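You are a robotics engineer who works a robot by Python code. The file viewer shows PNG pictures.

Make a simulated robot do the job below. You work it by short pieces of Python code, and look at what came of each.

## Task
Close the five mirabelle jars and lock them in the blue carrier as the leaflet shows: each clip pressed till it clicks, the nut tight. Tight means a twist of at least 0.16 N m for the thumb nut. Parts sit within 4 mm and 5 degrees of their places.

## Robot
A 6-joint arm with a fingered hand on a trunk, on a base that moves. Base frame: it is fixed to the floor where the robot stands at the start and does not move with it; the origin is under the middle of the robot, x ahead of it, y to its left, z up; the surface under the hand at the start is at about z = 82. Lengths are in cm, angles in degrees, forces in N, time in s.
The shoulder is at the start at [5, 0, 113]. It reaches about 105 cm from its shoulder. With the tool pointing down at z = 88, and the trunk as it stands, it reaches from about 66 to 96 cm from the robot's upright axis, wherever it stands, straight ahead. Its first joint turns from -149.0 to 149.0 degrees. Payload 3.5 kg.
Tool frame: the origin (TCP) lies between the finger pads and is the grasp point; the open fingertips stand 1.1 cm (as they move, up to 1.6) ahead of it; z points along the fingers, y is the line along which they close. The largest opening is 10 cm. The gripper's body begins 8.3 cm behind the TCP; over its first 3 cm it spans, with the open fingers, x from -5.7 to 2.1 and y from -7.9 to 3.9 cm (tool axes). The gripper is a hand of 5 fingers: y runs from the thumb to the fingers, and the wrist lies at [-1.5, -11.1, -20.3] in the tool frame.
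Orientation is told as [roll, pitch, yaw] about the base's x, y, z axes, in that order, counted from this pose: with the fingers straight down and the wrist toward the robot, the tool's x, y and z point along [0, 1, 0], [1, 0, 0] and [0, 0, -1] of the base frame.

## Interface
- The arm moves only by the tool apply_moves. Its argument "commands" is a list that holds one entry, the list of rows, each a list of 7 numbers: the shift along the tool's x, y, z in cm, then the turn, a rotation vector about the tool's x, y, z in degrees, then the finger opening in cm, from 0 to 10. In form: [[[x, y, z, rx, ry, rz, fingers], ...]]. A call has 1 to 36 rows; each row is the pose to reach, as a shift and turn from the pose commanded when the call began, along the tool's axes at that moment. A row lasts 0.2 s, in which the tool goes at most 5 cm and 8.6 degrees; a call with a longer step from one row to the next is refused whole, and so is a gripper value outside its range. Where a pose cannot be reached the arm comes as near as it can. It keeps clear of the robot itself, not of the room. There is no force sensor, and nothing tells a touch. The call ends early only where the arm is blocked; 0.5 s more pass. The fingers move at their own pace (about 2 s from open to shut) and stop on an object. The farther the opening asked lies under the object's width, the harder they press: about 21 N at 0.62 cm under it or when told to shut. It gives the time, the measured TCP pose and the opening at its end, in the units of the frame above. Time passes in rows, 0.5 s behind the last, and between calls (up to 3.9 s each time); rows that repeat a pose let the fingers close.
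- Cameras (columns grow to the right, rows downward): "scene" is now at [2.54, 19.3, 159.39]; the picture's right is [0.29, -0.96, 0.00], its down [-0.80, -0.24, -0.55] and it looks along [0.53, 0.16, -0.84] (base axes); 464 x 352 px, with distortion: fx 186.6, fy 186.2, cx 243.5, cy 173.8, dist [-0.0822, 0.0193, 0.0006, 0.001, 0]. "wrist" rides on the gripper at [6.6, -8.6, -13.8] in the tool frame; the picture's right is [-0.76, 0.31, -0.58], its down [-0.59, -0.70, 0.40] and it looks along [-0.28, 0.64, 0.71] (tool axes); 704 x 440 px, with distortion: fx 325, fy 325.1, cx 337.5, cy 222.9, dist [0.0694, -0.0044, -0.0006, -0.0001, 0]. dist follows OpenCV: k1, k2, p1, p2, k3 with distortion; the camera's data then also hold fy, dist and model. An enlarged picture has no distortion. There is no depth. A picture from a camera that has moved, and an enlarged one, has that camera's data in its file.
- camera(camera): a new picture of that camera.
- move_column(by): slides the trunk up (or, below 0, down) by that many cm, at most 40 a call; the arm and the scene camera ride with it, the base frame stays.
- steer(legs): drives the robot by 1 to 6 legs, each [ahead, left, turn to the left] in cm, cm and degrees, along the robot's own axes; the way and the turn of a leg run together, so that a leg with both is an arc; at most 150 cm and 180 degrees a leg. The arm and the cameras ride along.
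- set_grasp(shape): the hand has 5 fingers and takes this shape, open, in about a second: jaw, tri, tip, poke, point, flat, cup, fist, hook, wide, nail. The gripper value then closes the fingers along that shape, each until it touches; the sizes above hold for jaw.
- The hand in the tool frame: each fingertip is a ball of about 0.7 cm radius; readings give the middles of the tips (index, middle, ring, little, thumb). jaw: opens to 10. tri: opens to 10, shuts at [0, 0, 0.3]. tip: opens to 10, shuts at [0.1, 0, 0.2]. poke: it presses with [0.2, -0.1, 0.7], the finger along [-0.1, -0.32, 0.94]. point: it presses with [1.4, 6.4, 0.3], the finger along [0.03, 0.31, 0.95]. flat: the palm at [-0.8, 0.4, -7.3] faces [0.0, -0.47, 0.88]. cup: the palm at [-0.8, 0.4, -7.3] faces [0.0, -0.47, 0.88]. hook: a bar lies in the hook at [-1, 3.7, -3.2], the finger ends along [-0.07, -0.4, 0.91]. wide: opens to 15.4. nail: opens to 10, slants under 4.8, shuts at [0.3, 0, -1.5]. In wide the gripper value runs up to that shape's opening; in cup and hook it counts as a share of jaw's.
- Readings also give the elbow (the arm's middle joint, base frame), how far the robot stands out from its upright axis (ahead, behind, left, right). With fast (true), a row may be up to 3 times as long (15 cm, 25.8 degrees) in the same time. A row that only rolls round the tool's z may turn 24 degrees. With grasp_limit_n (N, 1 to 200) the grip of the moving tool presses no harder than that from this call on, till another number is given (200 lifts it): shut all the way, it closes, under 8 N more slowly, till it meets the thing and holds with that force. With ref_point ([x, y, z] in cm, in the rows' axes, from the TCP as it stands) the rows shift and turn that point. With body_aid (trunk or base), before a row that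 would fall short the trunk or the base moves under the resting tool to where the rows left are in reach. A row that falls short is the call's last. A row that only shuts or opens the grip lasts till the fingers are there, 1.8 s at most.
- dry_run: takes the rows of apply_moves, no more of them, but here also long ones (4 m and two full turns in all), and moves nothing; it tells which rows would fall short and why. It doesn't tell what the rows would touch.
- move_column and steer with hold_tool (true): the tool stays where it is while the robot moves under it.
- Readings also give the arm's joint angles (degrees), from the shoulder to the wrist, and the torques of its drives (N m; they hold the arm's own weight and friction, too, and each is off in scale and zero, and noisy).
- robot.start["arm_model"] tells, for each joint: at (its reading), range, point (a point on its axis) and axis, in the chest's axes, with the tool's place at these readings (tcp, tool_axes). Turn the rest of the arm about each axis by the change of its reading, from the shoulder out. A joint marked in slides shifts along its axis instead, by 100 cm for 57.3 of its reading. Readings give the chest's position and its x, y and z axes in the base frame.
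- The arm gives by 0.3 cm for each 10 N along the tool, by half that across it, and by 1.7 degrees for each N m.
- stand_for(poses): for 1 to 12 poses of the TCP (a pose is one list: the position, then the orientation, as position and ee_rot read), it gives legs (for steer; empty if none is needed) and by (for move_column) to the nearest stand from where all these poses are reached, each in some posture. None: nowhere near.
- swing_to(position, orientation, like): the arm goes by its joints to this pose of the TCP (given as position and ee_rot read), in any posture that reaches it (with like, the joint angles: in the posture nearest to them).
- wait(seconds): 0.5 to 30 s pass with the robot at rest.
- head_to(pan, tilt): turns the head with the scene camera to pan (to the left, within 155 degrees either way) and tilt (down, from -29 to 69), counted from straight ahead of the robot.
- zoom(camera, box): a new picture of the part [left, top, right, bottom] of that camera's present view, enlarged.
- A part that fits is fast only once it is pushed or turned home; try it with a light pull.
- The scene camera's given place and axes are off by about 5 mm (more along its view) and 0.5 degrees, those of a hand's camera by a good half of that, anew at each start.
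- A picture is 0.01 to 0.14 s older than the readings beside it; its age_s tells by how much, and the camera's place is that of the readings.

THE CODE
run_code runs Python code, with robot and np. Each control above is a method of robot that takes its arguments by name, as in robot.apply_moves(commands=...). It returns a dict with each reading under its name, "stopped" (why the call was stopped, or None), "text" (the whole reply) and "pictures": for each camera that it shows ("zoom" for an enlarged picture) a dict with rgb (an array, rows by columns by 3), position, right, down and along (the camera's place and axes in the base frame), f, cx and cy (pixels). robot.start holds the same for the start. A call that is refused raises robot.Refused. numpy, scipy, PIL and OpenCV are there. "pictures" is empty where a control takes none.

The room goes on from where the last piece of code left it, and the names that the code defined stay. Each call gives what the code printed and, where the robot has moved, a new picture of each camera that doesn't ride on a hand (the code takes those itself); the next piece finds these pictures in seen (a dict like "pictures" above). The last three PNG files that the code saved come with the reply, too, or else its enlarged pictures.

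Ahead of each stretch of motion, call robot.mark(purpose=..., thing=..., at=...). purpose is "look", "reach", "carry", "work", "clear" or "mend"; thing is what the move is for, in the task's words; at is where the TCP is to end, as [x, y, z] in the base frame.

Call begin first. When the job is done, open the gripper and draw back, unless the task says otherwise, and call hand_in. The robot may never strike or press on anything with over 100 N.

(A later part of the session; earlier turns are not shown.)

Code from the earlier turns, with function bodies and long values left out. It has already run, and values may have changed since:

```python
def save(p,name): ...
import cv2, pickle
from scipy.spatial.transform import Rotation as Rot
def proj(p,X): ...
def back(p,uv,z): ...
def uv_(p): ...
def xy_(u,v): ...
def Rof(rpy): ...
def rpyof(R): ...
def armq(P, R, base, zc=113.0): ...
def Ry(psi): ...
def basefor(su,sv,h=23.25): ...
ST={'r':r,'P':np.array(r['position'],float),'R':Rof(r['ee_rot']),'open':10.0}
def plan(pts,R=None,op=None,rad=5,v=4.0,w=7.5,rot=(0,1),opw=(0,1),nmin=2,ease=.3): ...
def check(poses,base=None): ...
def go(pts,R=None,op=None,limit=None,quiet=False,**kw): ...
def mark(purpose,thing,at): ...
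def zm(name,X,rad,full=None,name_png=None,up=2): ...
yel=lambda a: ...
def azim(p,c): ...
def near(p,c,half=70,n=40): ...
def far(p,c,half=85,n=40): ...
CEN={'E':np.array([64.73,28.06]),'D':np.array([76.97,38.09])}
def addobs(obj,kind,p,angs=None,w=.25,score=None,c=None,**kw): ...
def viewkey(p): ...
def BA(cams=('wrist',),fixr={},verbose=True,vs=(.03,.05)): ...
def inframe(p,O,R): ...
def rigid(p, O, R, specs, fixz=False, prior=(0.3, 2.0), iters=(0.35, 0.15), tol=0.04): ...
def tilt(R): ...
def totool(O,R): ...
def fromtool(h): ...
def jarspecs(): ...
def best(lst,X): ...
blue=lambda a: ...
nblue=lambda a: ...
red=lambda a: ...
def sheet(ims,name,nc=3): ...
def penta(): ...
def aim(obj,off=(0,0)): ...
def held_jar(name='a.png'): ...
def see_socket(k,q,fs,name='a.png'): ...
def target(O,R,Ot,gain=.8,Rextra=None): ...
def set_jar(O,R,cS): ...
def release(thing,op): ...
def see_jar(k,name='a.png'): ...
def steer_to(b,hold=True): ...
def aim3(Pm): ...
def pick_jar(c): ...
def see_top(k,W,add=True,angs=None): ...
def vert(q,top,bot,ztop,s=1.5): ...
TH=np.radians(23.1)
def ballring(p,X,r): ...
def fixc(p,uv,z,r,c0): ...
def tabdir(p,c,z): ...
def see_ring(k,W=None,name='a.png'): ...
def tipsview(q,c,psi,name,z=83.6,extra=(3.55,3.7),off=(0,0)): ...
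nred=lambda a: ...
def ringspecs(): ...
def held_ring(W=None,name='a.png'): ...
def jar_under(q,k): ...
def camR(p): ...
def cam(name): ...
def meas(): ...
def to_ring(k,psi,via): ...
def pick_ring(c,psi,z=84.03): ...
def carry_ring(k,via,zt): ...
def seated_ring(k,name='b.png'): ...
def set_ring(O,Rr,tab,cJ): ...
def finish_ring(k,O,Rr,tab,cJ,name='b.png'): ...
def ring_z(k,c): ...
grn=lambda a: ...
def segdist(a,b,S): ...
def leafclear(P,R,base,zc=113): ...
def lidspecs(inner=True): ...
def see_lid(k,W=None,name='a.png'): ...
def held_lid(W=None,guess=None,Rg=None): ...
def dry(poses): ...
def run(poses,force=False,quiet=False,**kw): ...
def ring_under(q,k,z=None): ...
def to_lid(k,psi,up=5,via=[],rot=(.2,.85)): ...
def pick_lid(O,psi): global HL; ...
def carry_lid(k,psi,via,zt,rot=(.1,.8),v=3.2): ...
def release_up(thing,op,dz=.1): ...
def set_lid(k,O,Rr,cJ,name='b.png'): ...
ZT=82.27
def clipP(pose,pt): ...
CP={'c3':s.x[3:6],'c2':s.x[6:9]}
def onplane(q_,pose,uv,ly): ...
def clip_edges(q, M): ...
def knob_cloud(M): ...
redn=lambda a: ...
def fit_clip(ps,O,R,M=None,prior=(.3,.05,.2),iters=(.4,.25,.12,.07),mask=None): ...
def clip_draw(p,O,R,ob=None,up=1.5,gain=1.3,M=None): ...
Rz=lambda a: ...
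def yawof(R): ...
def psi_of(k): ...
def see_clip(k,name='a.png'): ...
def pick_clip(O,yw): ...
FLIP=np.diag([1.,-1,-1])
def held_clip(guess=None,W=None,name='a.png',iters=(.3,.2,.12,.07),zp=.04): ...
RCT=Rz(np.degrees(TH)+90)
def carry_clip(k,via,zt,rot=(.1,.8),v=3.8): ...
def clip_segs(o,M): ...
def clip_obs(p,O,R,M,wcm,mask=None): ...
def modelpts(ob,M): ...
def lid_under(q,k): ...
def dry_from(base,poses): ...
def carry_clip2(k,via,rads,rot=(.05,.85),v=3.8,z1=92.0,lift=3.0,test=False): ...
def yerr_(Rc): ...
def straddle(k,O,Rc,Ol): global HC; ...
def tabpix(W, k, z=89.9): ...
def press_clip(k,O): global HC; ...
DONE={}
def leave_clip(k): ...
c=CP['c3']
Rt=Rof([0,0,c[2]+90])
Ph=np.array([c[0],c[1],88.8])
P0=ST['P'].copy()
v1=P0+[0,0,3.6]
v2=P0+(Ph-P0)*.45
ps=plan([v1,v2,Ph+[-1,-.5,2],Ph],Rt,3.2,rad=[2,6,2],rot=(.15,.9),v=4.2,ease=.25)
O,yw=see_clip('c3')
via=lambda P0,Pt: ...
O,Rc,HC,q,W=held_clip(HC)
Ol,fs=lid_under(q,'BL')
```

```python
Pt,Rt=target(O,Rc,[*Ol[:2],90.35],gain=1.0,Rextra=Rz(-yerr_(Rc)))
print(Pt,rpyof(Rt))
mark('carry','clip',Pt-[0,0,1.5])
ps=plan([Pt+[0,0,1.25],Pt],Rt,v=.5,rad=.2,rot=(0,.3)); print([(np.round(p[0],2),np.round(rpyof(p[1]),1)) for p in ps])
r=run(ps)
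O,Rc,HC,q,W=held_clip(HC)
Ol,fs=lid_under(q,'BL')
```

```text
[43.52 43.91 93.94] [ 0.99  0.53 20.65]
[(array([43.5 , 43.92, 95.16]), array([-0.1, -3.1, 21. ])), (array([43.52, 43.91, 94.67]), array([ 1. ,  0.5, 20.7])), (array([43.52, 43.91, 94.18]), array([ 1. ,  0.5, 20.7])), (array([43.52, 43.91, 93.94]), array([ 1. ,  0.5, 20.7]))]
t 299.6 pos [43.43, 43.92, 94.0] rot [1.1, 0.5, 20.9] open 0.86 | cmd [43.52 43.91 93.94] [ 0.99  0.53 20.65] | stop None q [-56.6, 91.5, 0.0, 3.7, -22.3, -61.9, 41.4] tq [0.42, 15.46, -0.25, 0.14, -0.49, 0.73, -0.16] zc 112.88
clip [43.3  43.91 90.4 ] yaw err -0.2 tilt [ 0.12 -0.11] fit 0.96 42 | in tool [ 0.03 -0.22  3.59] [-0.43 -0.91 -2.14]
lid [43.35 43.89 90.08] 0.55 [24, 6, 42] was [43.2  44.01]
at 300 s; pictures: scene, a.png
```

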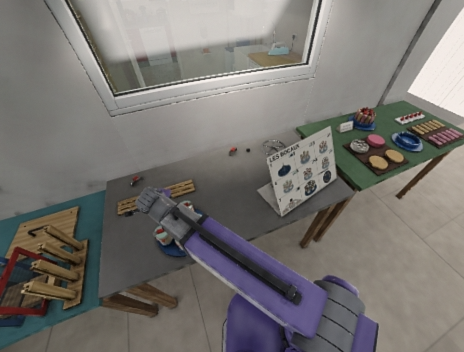

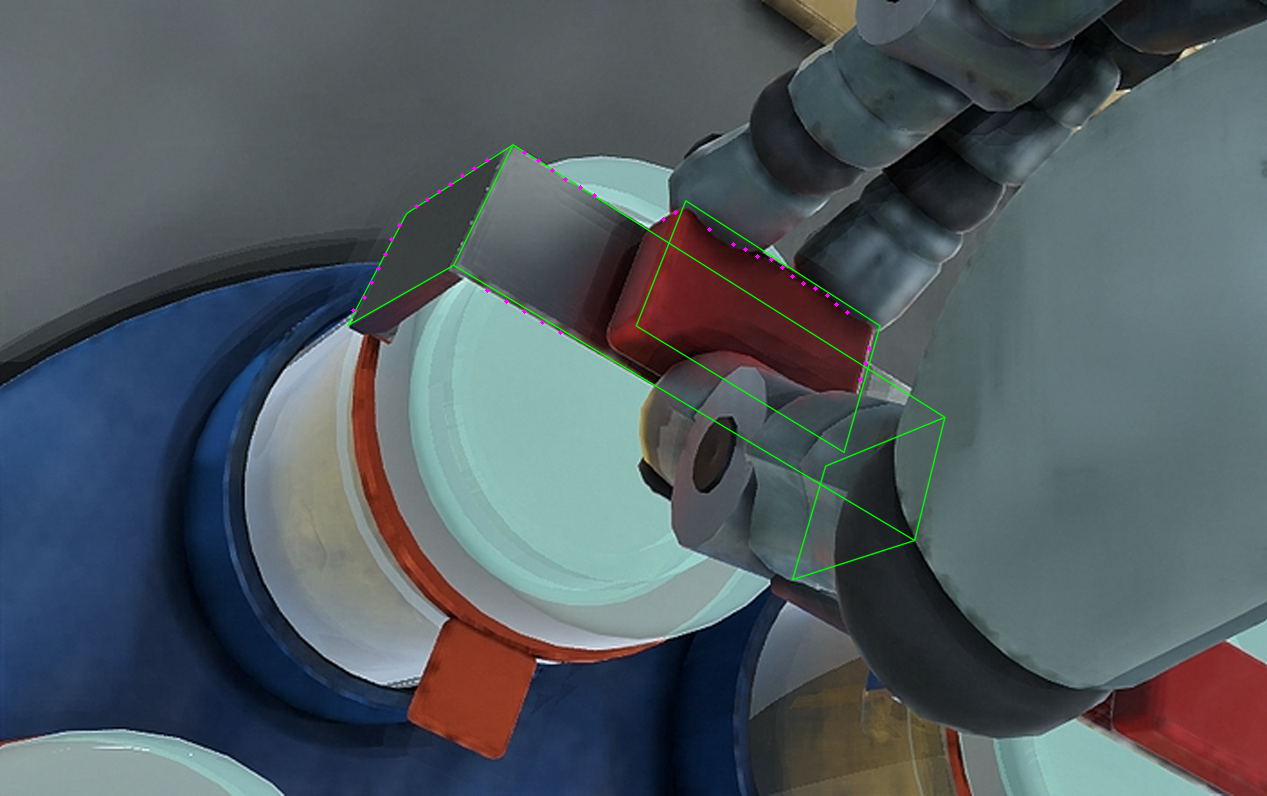

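```python
O,Rc=press_clip('BL',O)
```

```text
t 301.4 pos [43.48, 43.92, 92.32] rot [1.0, 0.5, 20.9] open 0.86 | cmd [43.52 43.91 91.74] [ 0.99  0.53 20.65] | stop None q [-56.6, 89.7, 0.0, 3.7, -22.6, -60.2, 42.3] tq [-0.57, 5.47, -0.05, -0.18, 0.31, -0.66, -0.27] zc 113.0
clip [43.23 43.93 88.65] yaw err -3.1 tilt [-0.15 -0.61] fit 0.96 41 | in tool [ 0.05 -0.22  3.61] [-0.87 -0.63  0.77]
t 302.3 pos [43.53, 44.02, 92.7] rot [1.1, 0.5, 20.8] open 0.77 | cmd [43.52 43.91 92.89] [ 0.99  0.53 20.65] | stop None q [-56.6, 90.3, 0.0, 3.6, -22.5, -60.8, 42.0] tq [-0.22, 17.32, 0.27, 0.11, -0.49, 0.81, -0.1] zc 112.97
clip [42.98 43.94 88.88] yaw err 0.7 tilt [ 9.58 -3.26] fit 0.89 33 | in tool [ 0.05 -0.4   3.92] [ 7.16  5.65 -3.45]
tab px 155.61723554742963 153.8772901124202 rise 0.22596832213743312
at 302 s; pictures: scene, a.png, b.png
```

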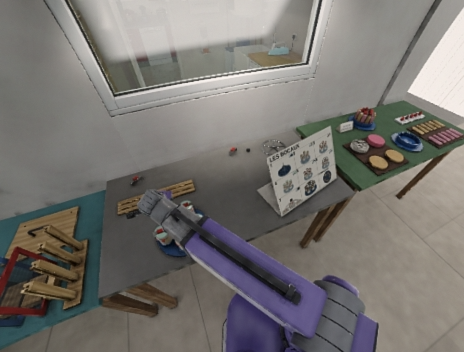

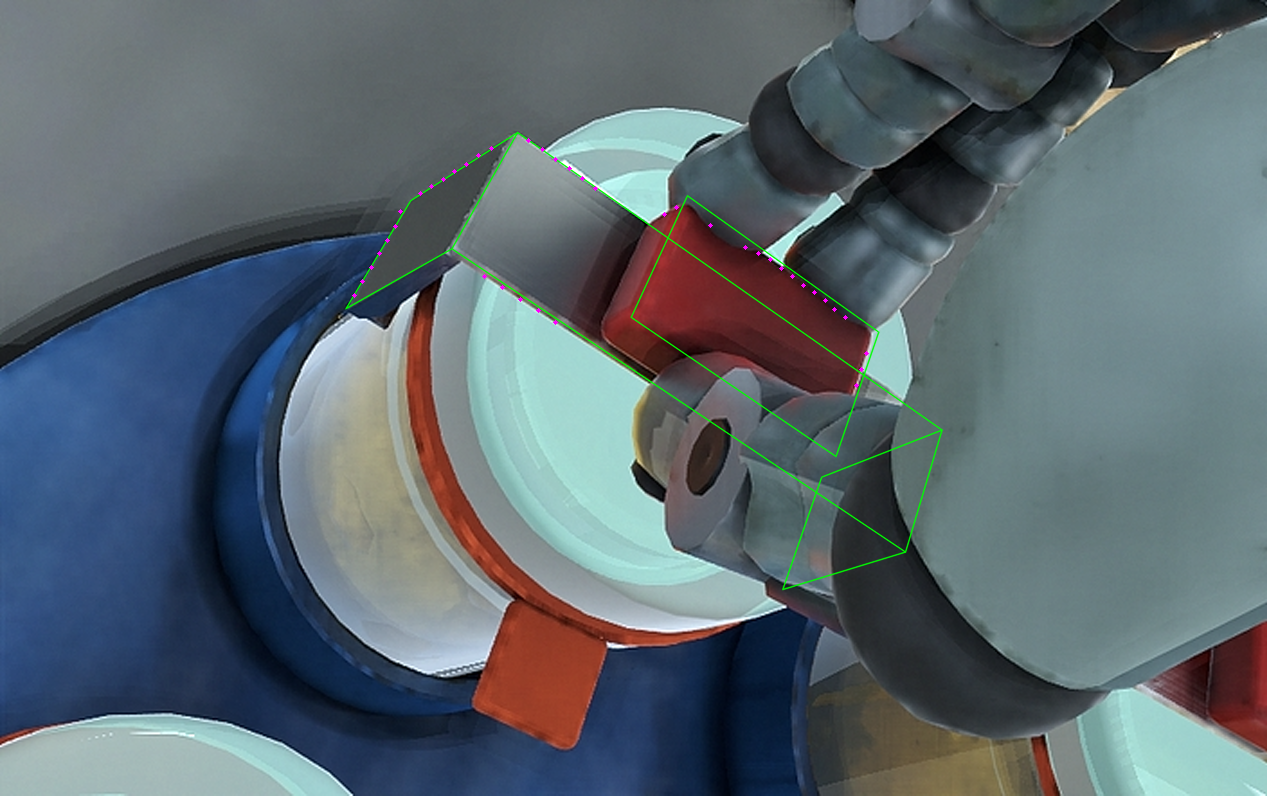

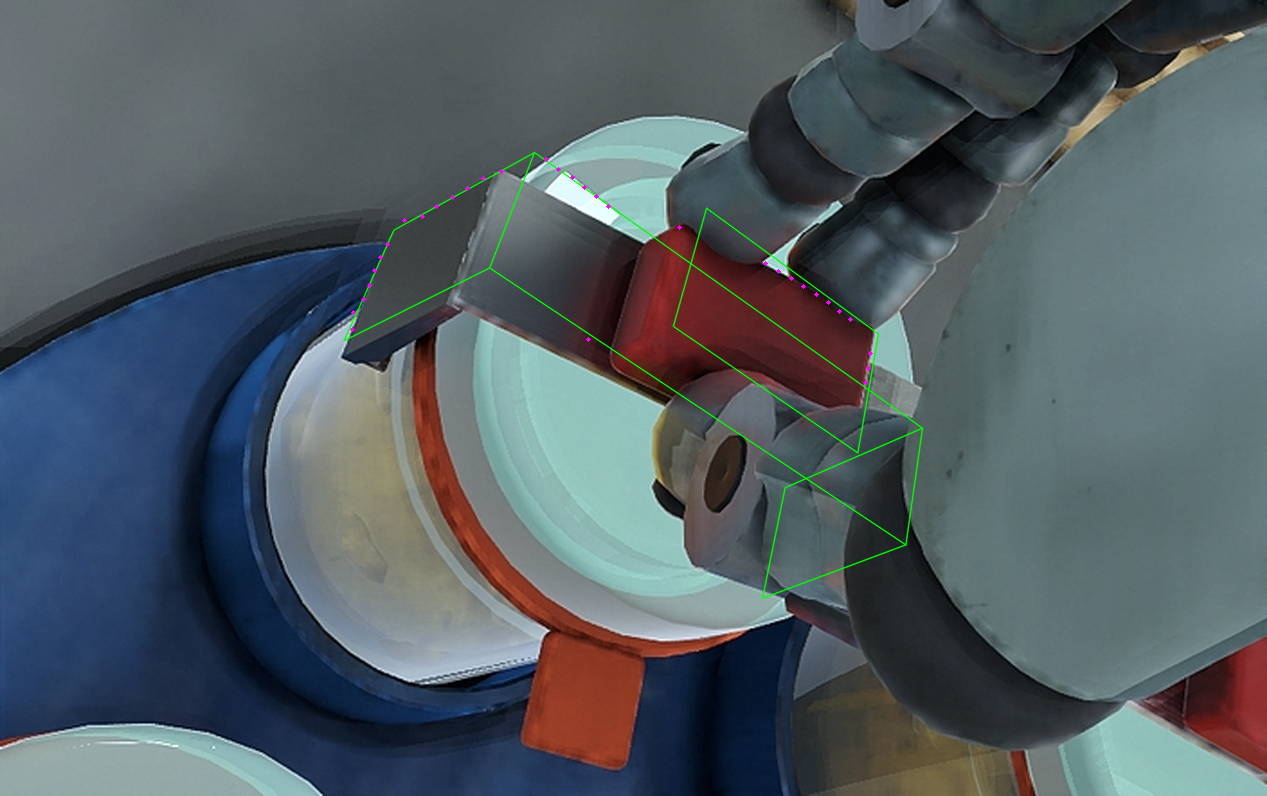

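```python
g=(np.array([.03,-.25,3.6]),Rot.from_rotvec(np.radians([-.5,-.7,-8])).as_matrix()@FLIP)
O,Rc,HC,q,W=held_clip(g,zp=.05)
print(ST['r']['fingertips'])
```

```text
clip [43.1  43.97 89.19] yaw err 5.5 tilt [ 0.5  -1.34] fit 0.93 40 | in tool [ 0.03 -0.27  3.6 ] [-0.55  0.33 -7.76]
[[0.9, 0.89, 0.3], [-0.79, 1.17, 0.27], [-2.24, -1.96, -5.45], [-3.11, -1.8, -6.35], [-0.07, -1.37, 0.27]]
at 302 s; pictures: a.png
```

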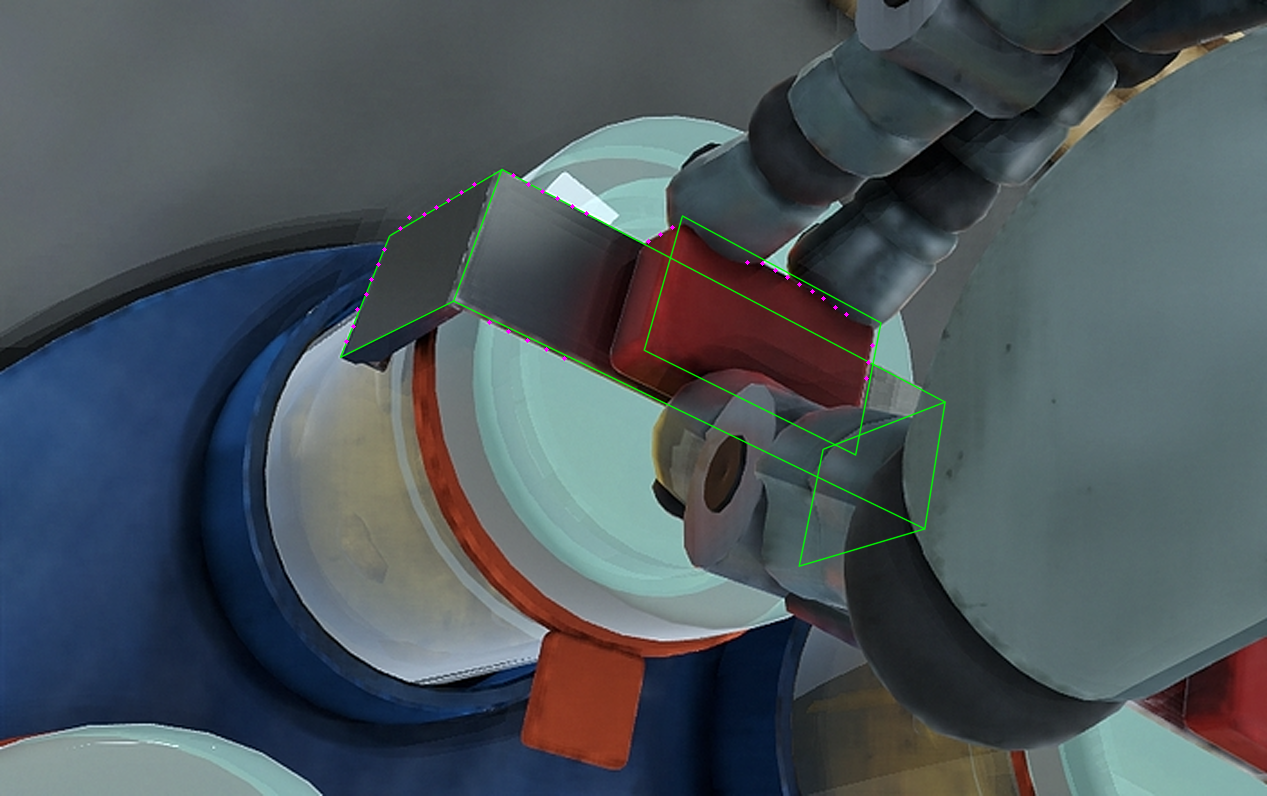

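```python
def tab_err(W,c,z):
    p=zm('wrist',np.r_[c[:2],z],4.4,W); t=tabdir(p,c,z); return round(t[0]-180-np.degrees(TH),1),round(t[1],1)
Ol,fs=lid_under(q,'BL')
print(tab_err(W,O,O[2]+1.2),tab_err(W,O,O[2]+1.1),tab_err(W,Ol,O[2]+1.2))
```

```text
lid [43.36 43.84 90.2 ] 0.9 [24, 5, 35] was [43.2  44.01]
(np.float64(9.3), np.float64(20.2)) (np.float64(10.2), np.float64(20.3)) (np.float64(5.3), np.float64(20.2))
at 302 s; pictures: 626_zoom.png, 627_zoom.png, 628_zoom.png
```

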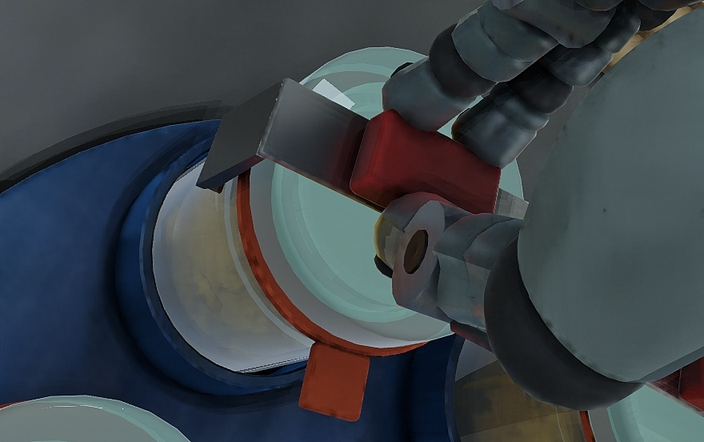

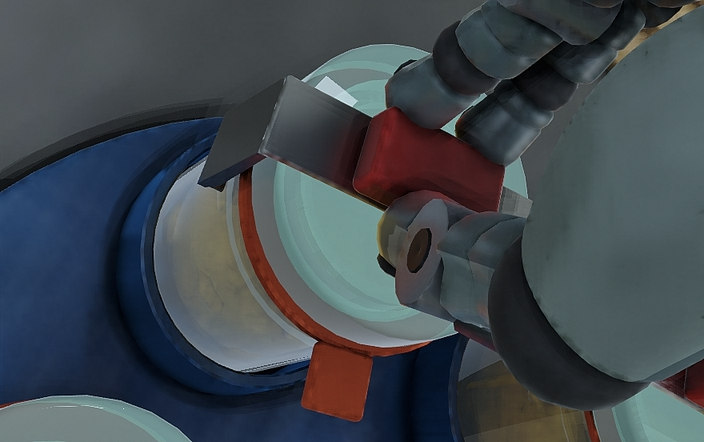

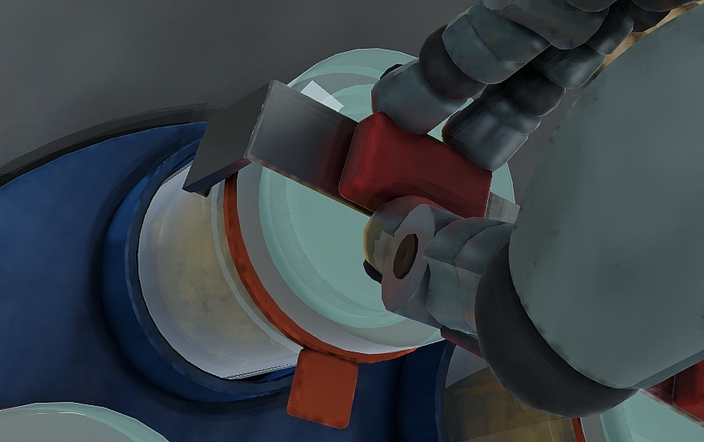

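```python
def tab_edge(p,c,z,name=None):
    # direction of the tab's side edges (deg from the table front), and its lateral offset from c
    s=60; d=np.array([np.cos(TH+np.pi),np.sin(TH+np.pi)]); n=np.array([-d[1],d[0]])
    a=np.arange(2.6,4.6,1/s); b=np.arange(-1.8,1.8,1/s)
    X=np.asarray(c[:2])+a[:,None,None]*d+b[None,:,None]*n; X=np.concatenate([X,np.full(X.shape[:2]+(1,),z)],-1)
    uv=proj(p,X).astype(np.float32); im=cv2.remap(np.ascontiguousarray(p['rgb']),uv[...,0],uv[...,1],cv2.INTER_CUBIC).astype(float)
    red=(im[...,0]-im[...,1])/(im[...,0]+im[...,1]+20); m=red>.22
    rows=[]
    for i in range(len(a)):
        idx=np.where(m[i])[0]
        if len(idx) and 1.0<(idx[-1]-idx[0])/s<1.45 and len(idx)>.95*(idx[-1]-idx[0]): rows.append((a[i],b[idx[0]],b[idx[-1]]))
    rows=np.array(rows); k=len(rows); rows=rows[int(k*.2):int(k*.78)]
    sl=[np.degrees(np.arctan(np.polyfit(rows[:,0],rows[:,j],1)[0])) for j in (1,2)]
    if name: save(cv2.resize(im.astype(np.uint8),None,fx=3,fy=3),name)
    return np.round(sl,1),round(np.degrees(np.arctan2(rows[:,1:].mean(),rows[:,0].mean())),1),round((rows[:,2]-rows[:,1]).mean(),2)
pz=zm('wrist',np.r_[O[:2]+3.5*np.array([np.cos(TH+np.pi),np.sin(TH+np.pi)]),90.3],1.8,W)
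print(tab_edge(pz,O,90.3,'a.png'))
```

```text
(array([9.3, 9.7]), np.float64(10.2), np.float64(1.26))
at 302 s; pictures: a.png
```

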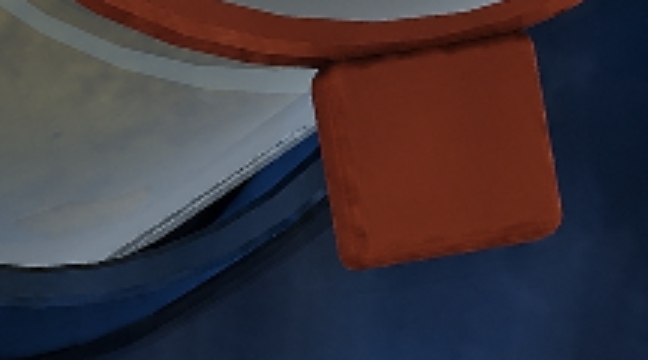

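```python
def look_pair(k,g=None):
    global HC
    best=None; W=cam('wrist'); P,R=meas(); q=zm('wrist',P+[0,0,-2.2],4.6,W)
    for yw0 in (0,-4,-8,4):
        h=(HC[0]*[1,0,1]+[0,-.24,0],Rot.from_rotvec(np.radians([-.5,-.7,yw0])).as_matrix()@FLIP); O,Rc=fromtool(h)
        O,Rc,ob,e=fit_clip(q,O,Rc,prior=(.2,.06,1.5),iters=(.3,.2,.12,.07),mask=lambda P,K:(P[:,0]>.75)|((K==1)&(P[:,1]<0)))
        sc=e*len(ob[0]['P'])-.6*np.abs(np.degrees(Rot.from_matrix(totool(O,Rc)[1]@FLIP).as_rotvec())[:2]).sum()
        if best is None or sc>best[0]: best=(sc,O,Rc,ob,e)
    sc,O,Rc,ob,e=best; HC=totool(O,Rc); save(clip_draw(q,O,Rc,ob[0],1.5),'a.png')
    print('clip',O,'yaw err',round(yerr_(Rc),1),'tilt',tilt(Rc),round(e,2),len(ob[0]['P']),'in tool',HC[0],np.degrees(Rot.from_matrix(HC[1]@FLIP).as_rotvec()))
    te=None
    try:
        zt=89.95+max(0,O[2]-88.85)
        pz=zm('wrist',np.r_[CEN['t'+k]+3.5*np.array([np.cos(TH+np.pi),np.sin(TH+np.pi)]),zt],1.8,W); te=tab_edge(pz,CEN['t'+k],zt); print('tab',te)
    except Exception as ex: print('tab?',ex)
    return O,Rc,q,W,te
Pt=ST['P']+[0,0,-.6]; mark('mend','clip',Pt)
r=run(plan([Pt],Rz(-7.5)@ST['R'],v=.25,ease=0,rot=(0,.7)))
O,Rc,q,W,te=look_pair('BL')
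```

```text
t 303.2 pos [43.48, 44.04, 92.37] rot [1.0, 0.5, 13.3] open 1.21 | cmd [43.52 43.91 92.29] [ 0.99  0.53 13.15] | stop None q [-57.9, 89.8, 0.0, 4.1, -26.9, -64.1, 51.2] tq [-0.6, 13.89, -0.05, -0.26, -0.23, 0.5, -0.13] zc 113.0
clip [43.18 43.95 88.77] yaw err -5.8 tilt [ 0.24 -0.62] 0.93 40 in tool [-0.04 -0.2   3.6 ] [-0.41 -0.37 -3.99]
tab (array([-2., -2.]), np.float64(-1.2), np.float64(1.23))
at 303 s; pictures: scene, a.png
```

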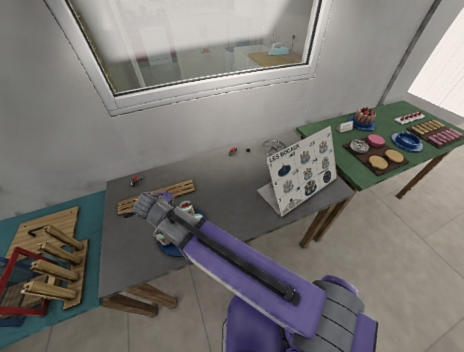

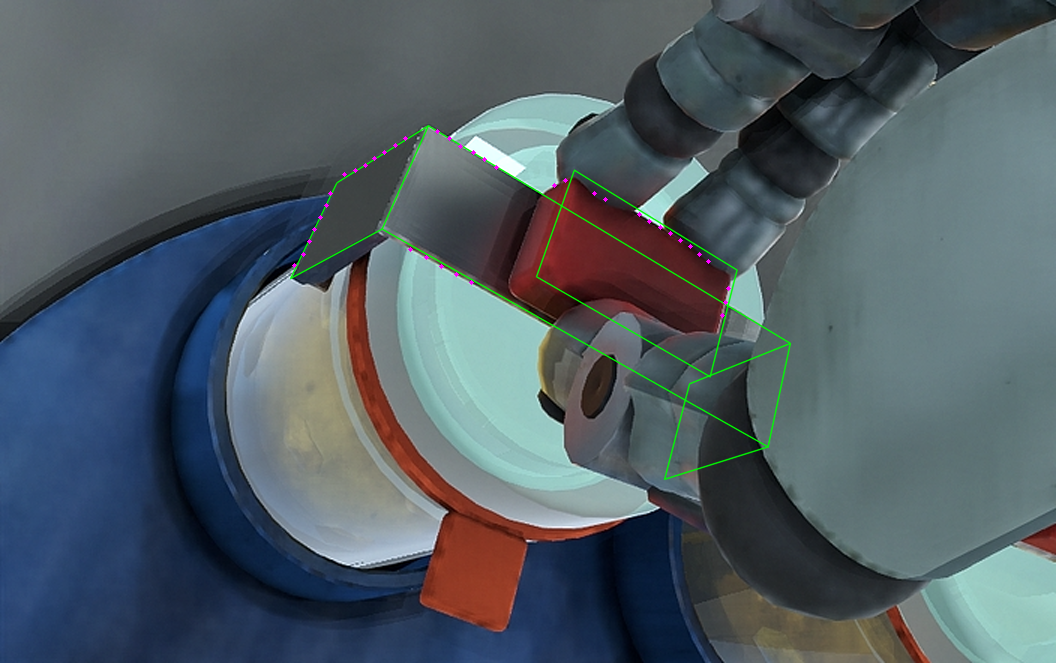

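```python
P0=ST['P'].copy(); R1=Rz(4.0)@ST['R']; mark('mend','clip',P0-[0,0,.2])
r=run([(P0,Rz(2.0)@ST['R'],0),(P0,R1,0),(P0-[0,0,.2],R1,0)])
O,Rc,q,W,te=look_pair('BL')
```

```text
t 304.0 pos [43.49, 44.05, 92.36] rot [0.9, 0.6, 17.3] open 0.8 | cmd [43.52 43.91 92.09] [ 0.99  0.53 17.15] | stop None q [-57.2, 89.8, 0.0, 3.9, -24.8, -62.2, 46.5] tq [0.46, 10.6, 0.06, 0.15, -0.09, 0.07, -0.23] zc 112.95
clip [43.27 43.91 88.76] yaw err -2.4 tilt [ 0.   -0.56] 0.98 39 in tool [-0.02 -0.2   3.59] [-0.75 -0.42 -3.4 ]
tab (array([1.6, 2.1]), np.float64(3.5), np.float64(1.23))
at 304 s; pictures: scene, a.png
```

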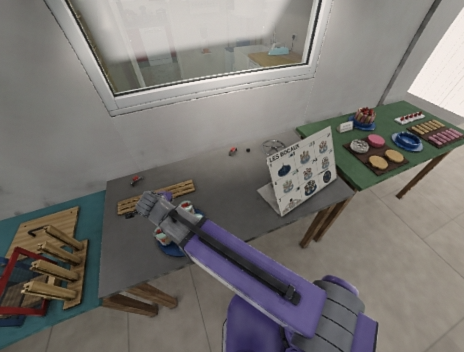

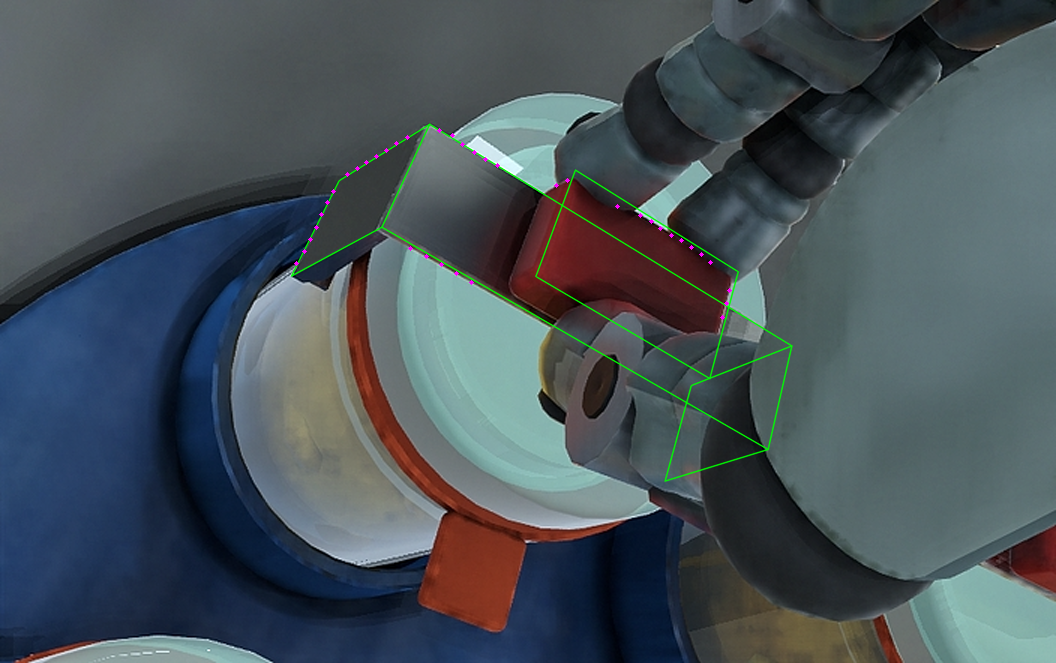

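```python
def let_go(k):
    P0=ST['P'].copy(); mark('clear','clip',P0+[0,0,4])
    r=run([(P0,ST['R'],3.2)])
    W=cam('wrist'); q=zm('wrist',[*CEN['t'+k],90.5],4.6,W)
    O,Rc,ob,e=fit_clip(q,[*CEN['t'+k],88.85],RCT,prior=(.2,.06,1),iters=(.3,.2,.12,.07),mask=lambda P,K:(P[:,0]>.75)|((K==1)&(P[:,1]<0)))
    print('set',O,round(yerr_(Rc),1),tilt(Rc),e); save(clip_draw(q,O,Rc,ob[0],1.5),'b.png'); DONE[k]=(O,Rc)
    try:
        pz=zm('wrist',np.r_[CEN['t'+k]+3.5*np.array([np.cos(TH+np.pi),np.sin(TH+np.pi)]),89.95],1.8,W); print('tab',tab_edge(pz,CEN['t'+k],89.95))
    except Exception as ex: print('tab?',ex)
let_go('BL')
```

```text
t 305.8 pos [43.47, 44.04, 92.33] rot [0.9, 0.9, 17.4] open 3.82 | cmd [43.52 43.91 92.09] [ 0.99  0.53 17.15] | stop None q [-57.2, 89.8, 0.0, 3.9, -24.5, -62.3, 46.3] tq [0.33, 11.87, -0.29, 0.25, -0.18, 0.15, -0.25] zc 112.94
set [43.32 43.91 88.7 ] -2.3 [ 0.07 -0.29] 0.9787234042553191
tab (array([1.8, 1.5]), np.float64(3.1), np.float64(1.22))
at 306 s; pictures: scene, b.png
```

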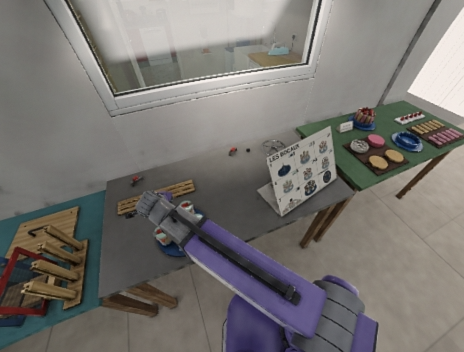

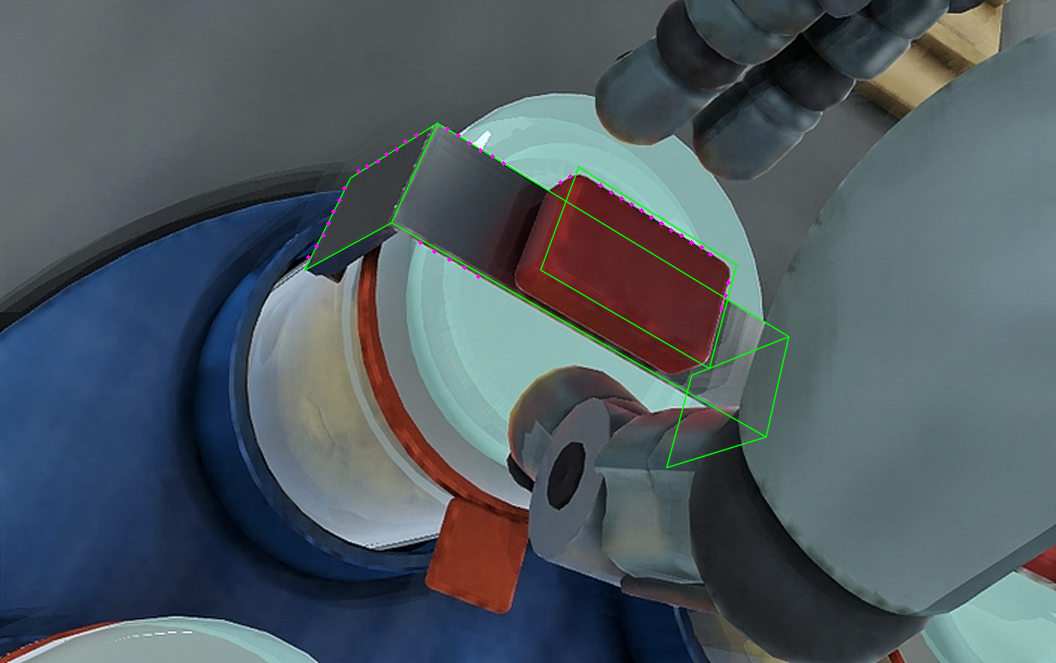

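```python
P0=ST['P'].copy(); c=CP['c2']; Rt=Rof([0,0,c[2]+90]); Ph=np.array([c[0],c[1],88.8])
bC=basefor(4.5,5,0); print(np.round(armq(Ph,Rt,bC),1),np.round(armq(Ph-[0,0,3.2],Rt,bC),1),bC)
Pu=P0+[.5,.7,4.6]
mark('clear','clip',Pu); r=go([P0+[0,0,2.5],Pu],v=2.5,rad=1.5)
mark('reach','clip',Ph-[0,0,3.1]); r=steer_to(bC,hold=False)
P0=ST['P'].copy(); ST['open']=3.2
v2=P0+(Ph-P0)*.5; v2[2]=94.5
ps=plan([v2,Ph+[-1,-.7,2],Ph],Rt,3.2,rad=[6,2],rot=(0,.9),v=4.2,ease=.25)
print(len(ps),check(ps)); r=run(ps)
def see_clip(k,name='a.png'):
    W=cam('wrist'); c=CP[k]; q=zm('wrist',[c[0],c[1],84.3],3.8,W); Rm=meas()[1]
    R0=Rz(c[2]); 
    if R0[:,0]@Rm[:,0]<0: R0=Rz(c[2]+180)
    O,R,ob,e=fit_clip(q,[c[0],c[1],ZT-.05],R0,prior=(.5,.06,.2),iters=(.45,.3,.2,.12,.07),mask=lambda P,K:(P[:,0]>-1.0)|(P[:,1]*np.sign(R0[:,1]@Rm[:,1])>.5))
    yw=(yawof(R)-c[2]+90)%180-90+c[2]
    print(k,O,round(yw,1),round(e,2),'was',c); save(clip_draw(q,O,R,ob[0],1.5),name); return O,yw
O,yw=see_clip('c2')
```

```text
[ 80.1 -50.6   5.9  -9.8] [ 80.3 -48.3   6.1 -10.1] (np.float64(-2.742488845069988), np.float64(6.364624511324715), 0)
t 306.6 pos [44.06, 44.69, 96.8] rot [0.9, 0.6, 17.4] open 2.77 | cmd [44.02 44.61 96.69] [ 0.99  0.53 17.15] | stop None q [-57.2, 94.4, 0.0, 4.5, -23.9, -66.4, 44.3] tq [-0.27, 15.09, 0.06, 1.44, -0.46, 0.67, -0.07] zc 112.93
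t: 308.3
position: [42.17, 58.16, 96.8]
ee_rot: [0.9, 0.6, 17.4]
opening: 2.99
shape: tri
fingertips: [[0.9, 2.25, 0.43], [-0.82, 2.28, 0.44], [-2.45, -1.67, -4.1], [-3.36, -1.66, -4.95], [-0.03, -2.37, 0.33]]
joint angles: [-57.2, 94.3, 0.0, 4.5, -23.9, -66.3, 44.4]
joint torques: [-0.16, 15.72, 0.09, 1.73, -0.49, 0.61, -0.13]
elbow: [27.01, 44.63, 116.44]
trunk travel left (down, up): [-62.5, 8.5]
robot x, y, heading: [-2.84, 6.37, 0.1]
stands out: [51.0, 33.3, 56.9, 31.0]
chest position: [-2.92, 6.54, 112.96]
chest axes: [[1.0, -0.0007, -0.0002], [0.0007, 1.0, -0.002], [0.0002, 0.002, 1.0]]
head pan, tilt: [0.1, 48.0]
9 (np.True_, array([ 56.84, -65.03, -22.77,  -9.86]), array([ 80.19, -50.6 ,   5.92,  41.99]))
t 311.2 pos [67.45, 69.43, 88.61] rot [-0.2, 0.1, 49.5] open 2.99 | cmd [67.7  69.24 88.8 ] [ 0.    0.   49.58] | stop None q [-42.1, 87.2, 0.0, 18.3, 5.7, -50.6, -9.7] tq [0.09, 22.36, -0.26, -1.96, 0.11, 0.81, -0.09] zc 113.02
c2 [68.5  69.28 81.28] -40.8 0.83 was [ 67.7   69.24 -40.42]
at 311 s; pictures: scene, a.png
```

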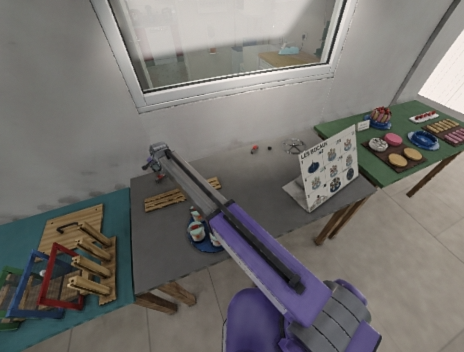

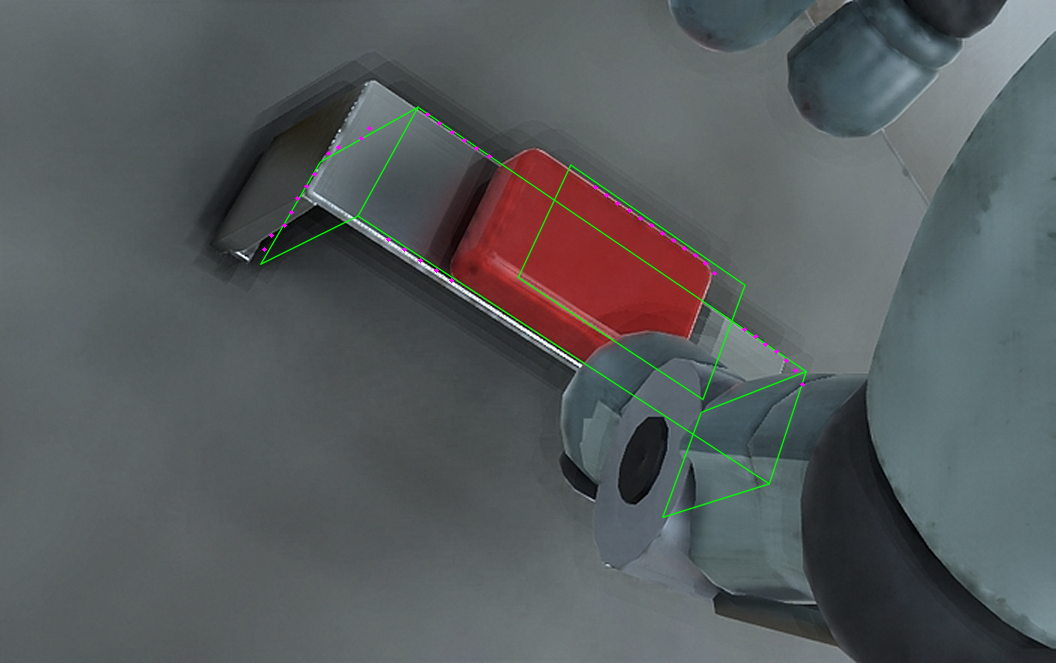

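```python
def see_clip(k,name='a.png'):
    W=cam('wrist'); c=CP[k]; q=zm('wrist',[c[0],c[1],84.3],3.8,W); Rm=meas()[1]
    R0=Rz(c[2]); 
    if R0[:,0]@Rm[:,0]<0: R0=Rz(c[2]+180)
    # start from the red knob's outline
    im=q['rgb'].astype(float); best=None
    for dx in (-.3,0,.3):
      for dy in (-.3,0,.3):
        O,R,ob,e=fit_clip(q,np.array([c[0],c[1],ZT-.05])+R0@[dx,dy,0],R0,prior=(.5,.025,.1),iters=(.2,.12,.07),mask=lambda P,K:(P[:,0]>-1.5)|(P[:,1]*np.sign(R0[:,1]@Rm[:,1])>.5))
        sc=e*len(ob[0]['P'])
        if best is None or sc>best[0]: best=(sc,O,R,ob,e)
    sc,O,R,ob,e=best
    yw=(yawof(R)-c[2]+90)%180-90+c[2]
    print(k,O,round(yw,1),round(e,2),sc,'was',c); save(clip_draw(q,O,R,ob[0],1.5),name); return O,yw
O,yw=see_clip('c2')
```

```text
c2 [67.56 69.46 82.14] -40.6 0.96 48.18181818181818 was [ 67.7   69.24 -40.42]
at 311 s; pictures: a.png
```

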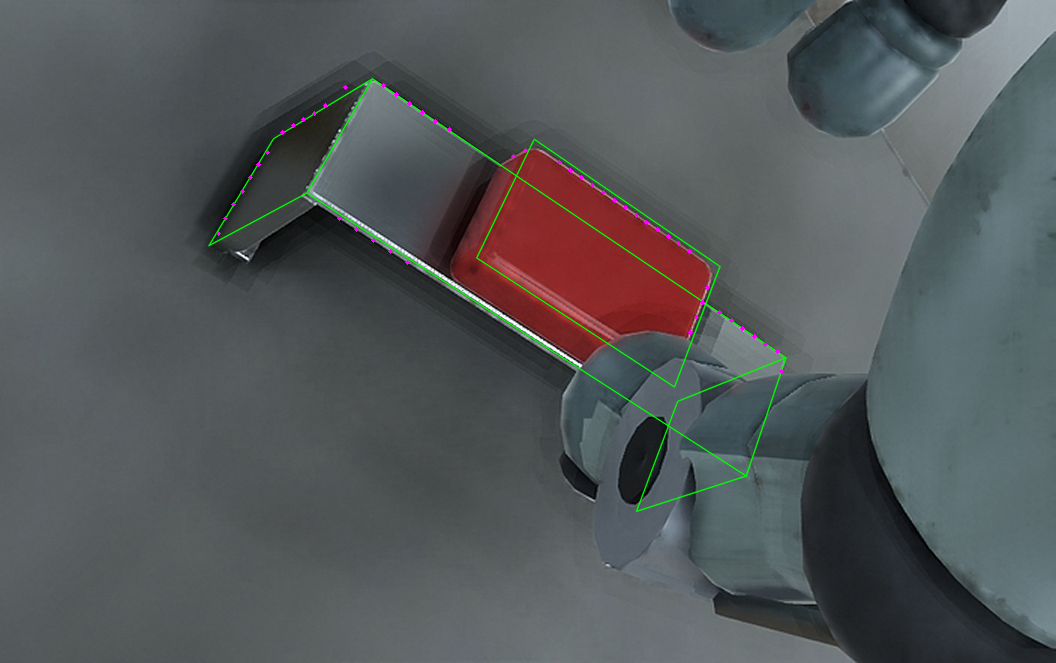

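```python
def pick_clip(O,yw,lim=200):
    Rt=Rof([0,0,yw+90]); Pm=np.r_[O[:2]-(Rt@np.array([0,-.2,0]))[:2],(O[2]+ZT)/2+3.33]; Pt=aim3(Pm); mark('reach','clip',Pt)
    ps=plan([Pt+[0,0,1.7],Pt],Rt,v=1.2,rad=.5,rot=(0,.5)); ps+=[(ps[-1][0],ps[-1][1],ps[-1][2]),(ps[-1][0],ps[-1][1],0.0)]
    r=run(ps,grasp_limit_n=lim); print(r['fingertips']); assert .6<r['opening']<2.0
def held2(h0,name='a.png',tp=1.5,yws=(0,-4,-8,4),zp=.06):
    global HC
    best=None; W=cam('wrist'); P,R=meas(); q=zm('wrist',P+[0,0,-2.2],4.6,W)
    for yw0 in yws:
        O,Rc=fromtool((np.asarray(h0,float),Rot.from_rotvec(np.radians([-.4,-.7,yw0])).as_matrix()@FLIP))
        O,Rc,ob,e=fit_clip(q,O,Rc,prior=(.2,zp,tp),iters=(.25,.15,.1,.07),mask=lambda P,K:(P[:,0]>.75)|((K==1)&(P[:,1]<0)))
        sc=e*len(ob[0]['P'])-.6*np.abs(np.degrees(Rot.from_matrix(totool(O,Rc)[1]@FLIP).as_rotvec())[:2]).sum()
        if best is None or sc>best[0]: best=(sc,O,Rc,ob,e)
    sc,O,Rc,ob,e=best; HC=totool(O,Rc)
    if name: save(clip_draw(q,O,Rc,ob[0],1.5),name)
    print('clip',O,'yaw err',round(yerr_(Rc),1),'tilt',tilt(Rc),round(e,2),len(ob[0]['P']),'in tool',HC[0],np.degrees(Rot.from_matrix(HC[1]@FLIP).as_rotvec()))
    return O,Rc,q,W
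pick_clip(O,yw)
O,Rc,q,W=held2([0,-.24,3.45],tp=.2)
```

```text
t 313.6 pos [67.67, 69.53, 85.7] rot [-0.1, 0.1, 49.5] open 1.53 | cmd [67.89 69.39 85.75] [ 0.   0.  49.4] | stop None q [-42.0, 85.1, 0.0, 18.6, 6.0, -48.5, -10.1] tq [-0.01, 21.97, -0.26, -3.13, 0.14, 0.87, -0.1] zc 113.02
[[0.86, 1.46, 0.39], [-0.93, 1.15, 0.36], [-2.45, -1.67, -4.1], [-3.36, -1.66, -4.95], [0.01, -1.51, 0.17]]
clip [67.63 69.35 82.07] yaw err 26.3 tilt [-1.67 -1.  ] 0.98 43 in tool [ 0.   -0.16  3.51] [-1.96 -0.51  0.13]
at 314 s; pictures: scene, a.png
```

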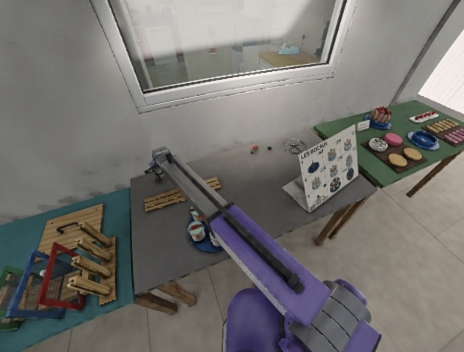

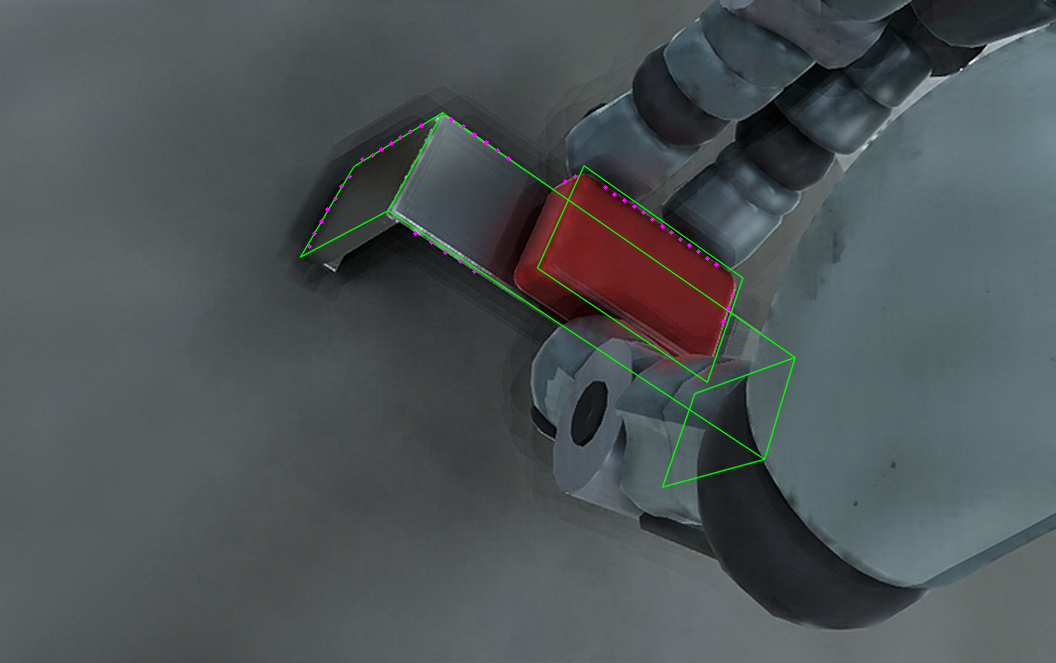

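```python
P0=ST['P'].copy(); Rt=Ry(0)
Pm=np.r_[xy_(77.5,13.5),97.4]
bR=basefor(-11.5,5,0); Pe=np.r_[CEN['tR'],92.4]
print(np.round(armq(Pe,Rt,bR),1),np.round(armq(Pe+[0,0,3],Rt,bR),1))
mark('carry','clip',Pe)
ps=plan([P0+[0,0,3.5],Pm+(P0-Pm)*[.4,.4,.15],Pm],Rt,rad=[3,5],rot=(.15,1),v=3.8,ease=.25)
print(len(ps),check(ps),np.min([leafclear(p[0],p[1],ST['r']['robot x, y, heading']) for p in ps],0)); r=run(ps)
assert r['opening']>.6
r=steer_to(bR,hold=False)
O,Rc,q,W=held2([0,-.24,3.5]); print(uv_(*ST['P'][:2]) if True else 0)
```

```text
[ 49.3 -52.9  -4.8   8. ] [ 49.4 -56.3  -4.6   7.7]
11 (np.True_, array([ 62.59, -57.51,  -4.66, -10.01]), array([ 80.55, -49.04,   6.02,   7.74])) [33.64 37.5 ]
t 316.4 pos [65.82, 42.81, 97.51] rot [-0.1, 0.1, 22.9] open 0.8 | cmd [65.99 42.82 97.4 ] [ 0.   0.  23.1] | stop None q [-29.7, 94.4, 0.0, 8.3, -4.8, -57.8, 7.9] tq [-0.16, 17.64, -0.48, 1.08, -0.13, 0.87, -0.11] zc 112.94
t: 318.1
position: [50.96, 36.59, 97.39]
ee_rot: [-0.2, 0.2, 23.0]
opening: 0.8
shape: tri
fingertips: [[0.88, 1.13, 0.34], [-0.68, 1.11, 0.4], [-2.35, -1.98, -5.44], [-3.18, -1.67, -6.32], [0.08, -1.42, 0.33]]
joint angles: [-29.7, 94.4, 0.0, 8.3, -4.8, -57.8, 7.8]
joint torques: [0.01, 17.93, 0.06, 1.79, -0.02, 0.77, -0.11]
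elbow: [32.45, 26.02, 117.12]
trunk travel left (down, up): [-62.5, 8.5]
robot x, y, heading: [-17.7, 0.26, 0.2]
stands out: [73.8, 33.2, 40.7, 31.0]
chest position: [-17.79, 0.28, 112.88]
chest axes: [[1.0, -0.0009, -0.0006], [0.0009, 1.0, -0.0014], [0.0006, 0.0014, 1.0]]
head pan, tilt: [0.1, 48.0]
clip [50.73 36.5  93.91] yaw err -1.6 tilt [ 0.26 -0.  ] 0.94 43 in tool [ 0.08 -0.24  3.51] [0.09 0.28 1.47]
Traceback (most recent call last):
  File "code126", line 10, in <module>
    O,Rc,q,W=held2([0,-.24,3.5]); print(uv_(*ST['P'][:2]) if True else 0)
                                        ~~~^^^^^^^^^^^^^^
TypeError: uv_() takes 1 positional argument but 2 were given
at 318 s; pictures: scene, a.png
```

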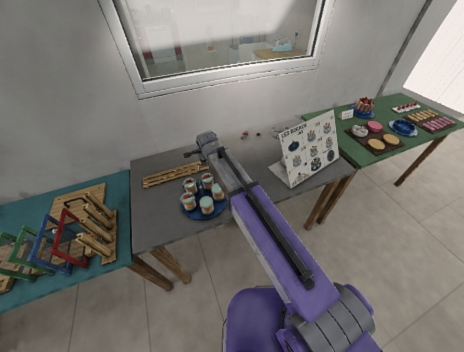

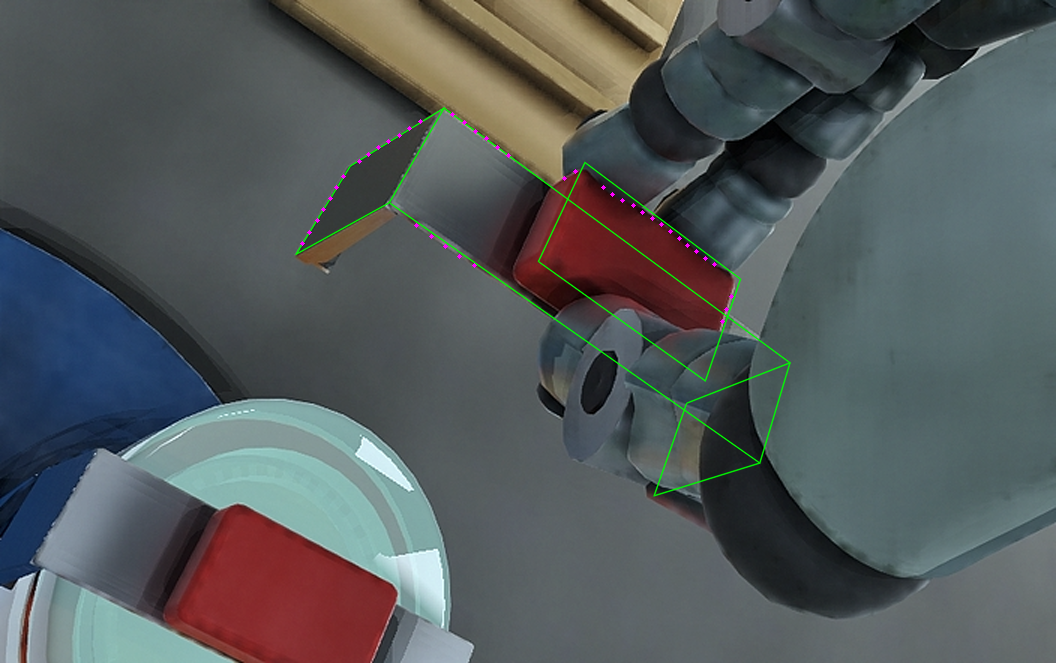

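```python
via=lambda P0,Pt:[[Pt[0],Pt[1],97.3]]
carry_clip2('R',via,[1.6],rot=(0,.7),v=3.2)
O,Rc,q,W=held2(HC[0])
Ol,fs=lid_under(q,'R')
```

```text
(np.True_, array([ 49.74, -58.16,  -4.7 ,   5.13]), array([ 61.08, -56.34,  -3.38,   7.47])) 6 leaflet [35.93 34.59]
t 319.7 pos [40.17, 30.11, 95.54] rot [-0.3, -0.2, 24.3] open 0.76 | cmd [40.25 30.07 95.48] [-0.28 -0.08 24.57] | stop None q [-29.0, 93.2, 0.0, 0.9, -3.5, -56.2, 5.5] tq [-0.09, 13.8, -0.15, 1.52, 0.0, 0.81, -0.04] zc 112.88
clip [39.92 30.04 91.99] yaw err -0.2 tilt [ 0.16 -0.3 ] 0.92 43 in tool [ 0.11 -0.26  3.53] [0.17 0.58 1.33]
lid [39.98 29.73 90.15] 0.37 [23, 8, 47] was [40.03 29.98]
at 320 s; pictures: scene, a.png
```

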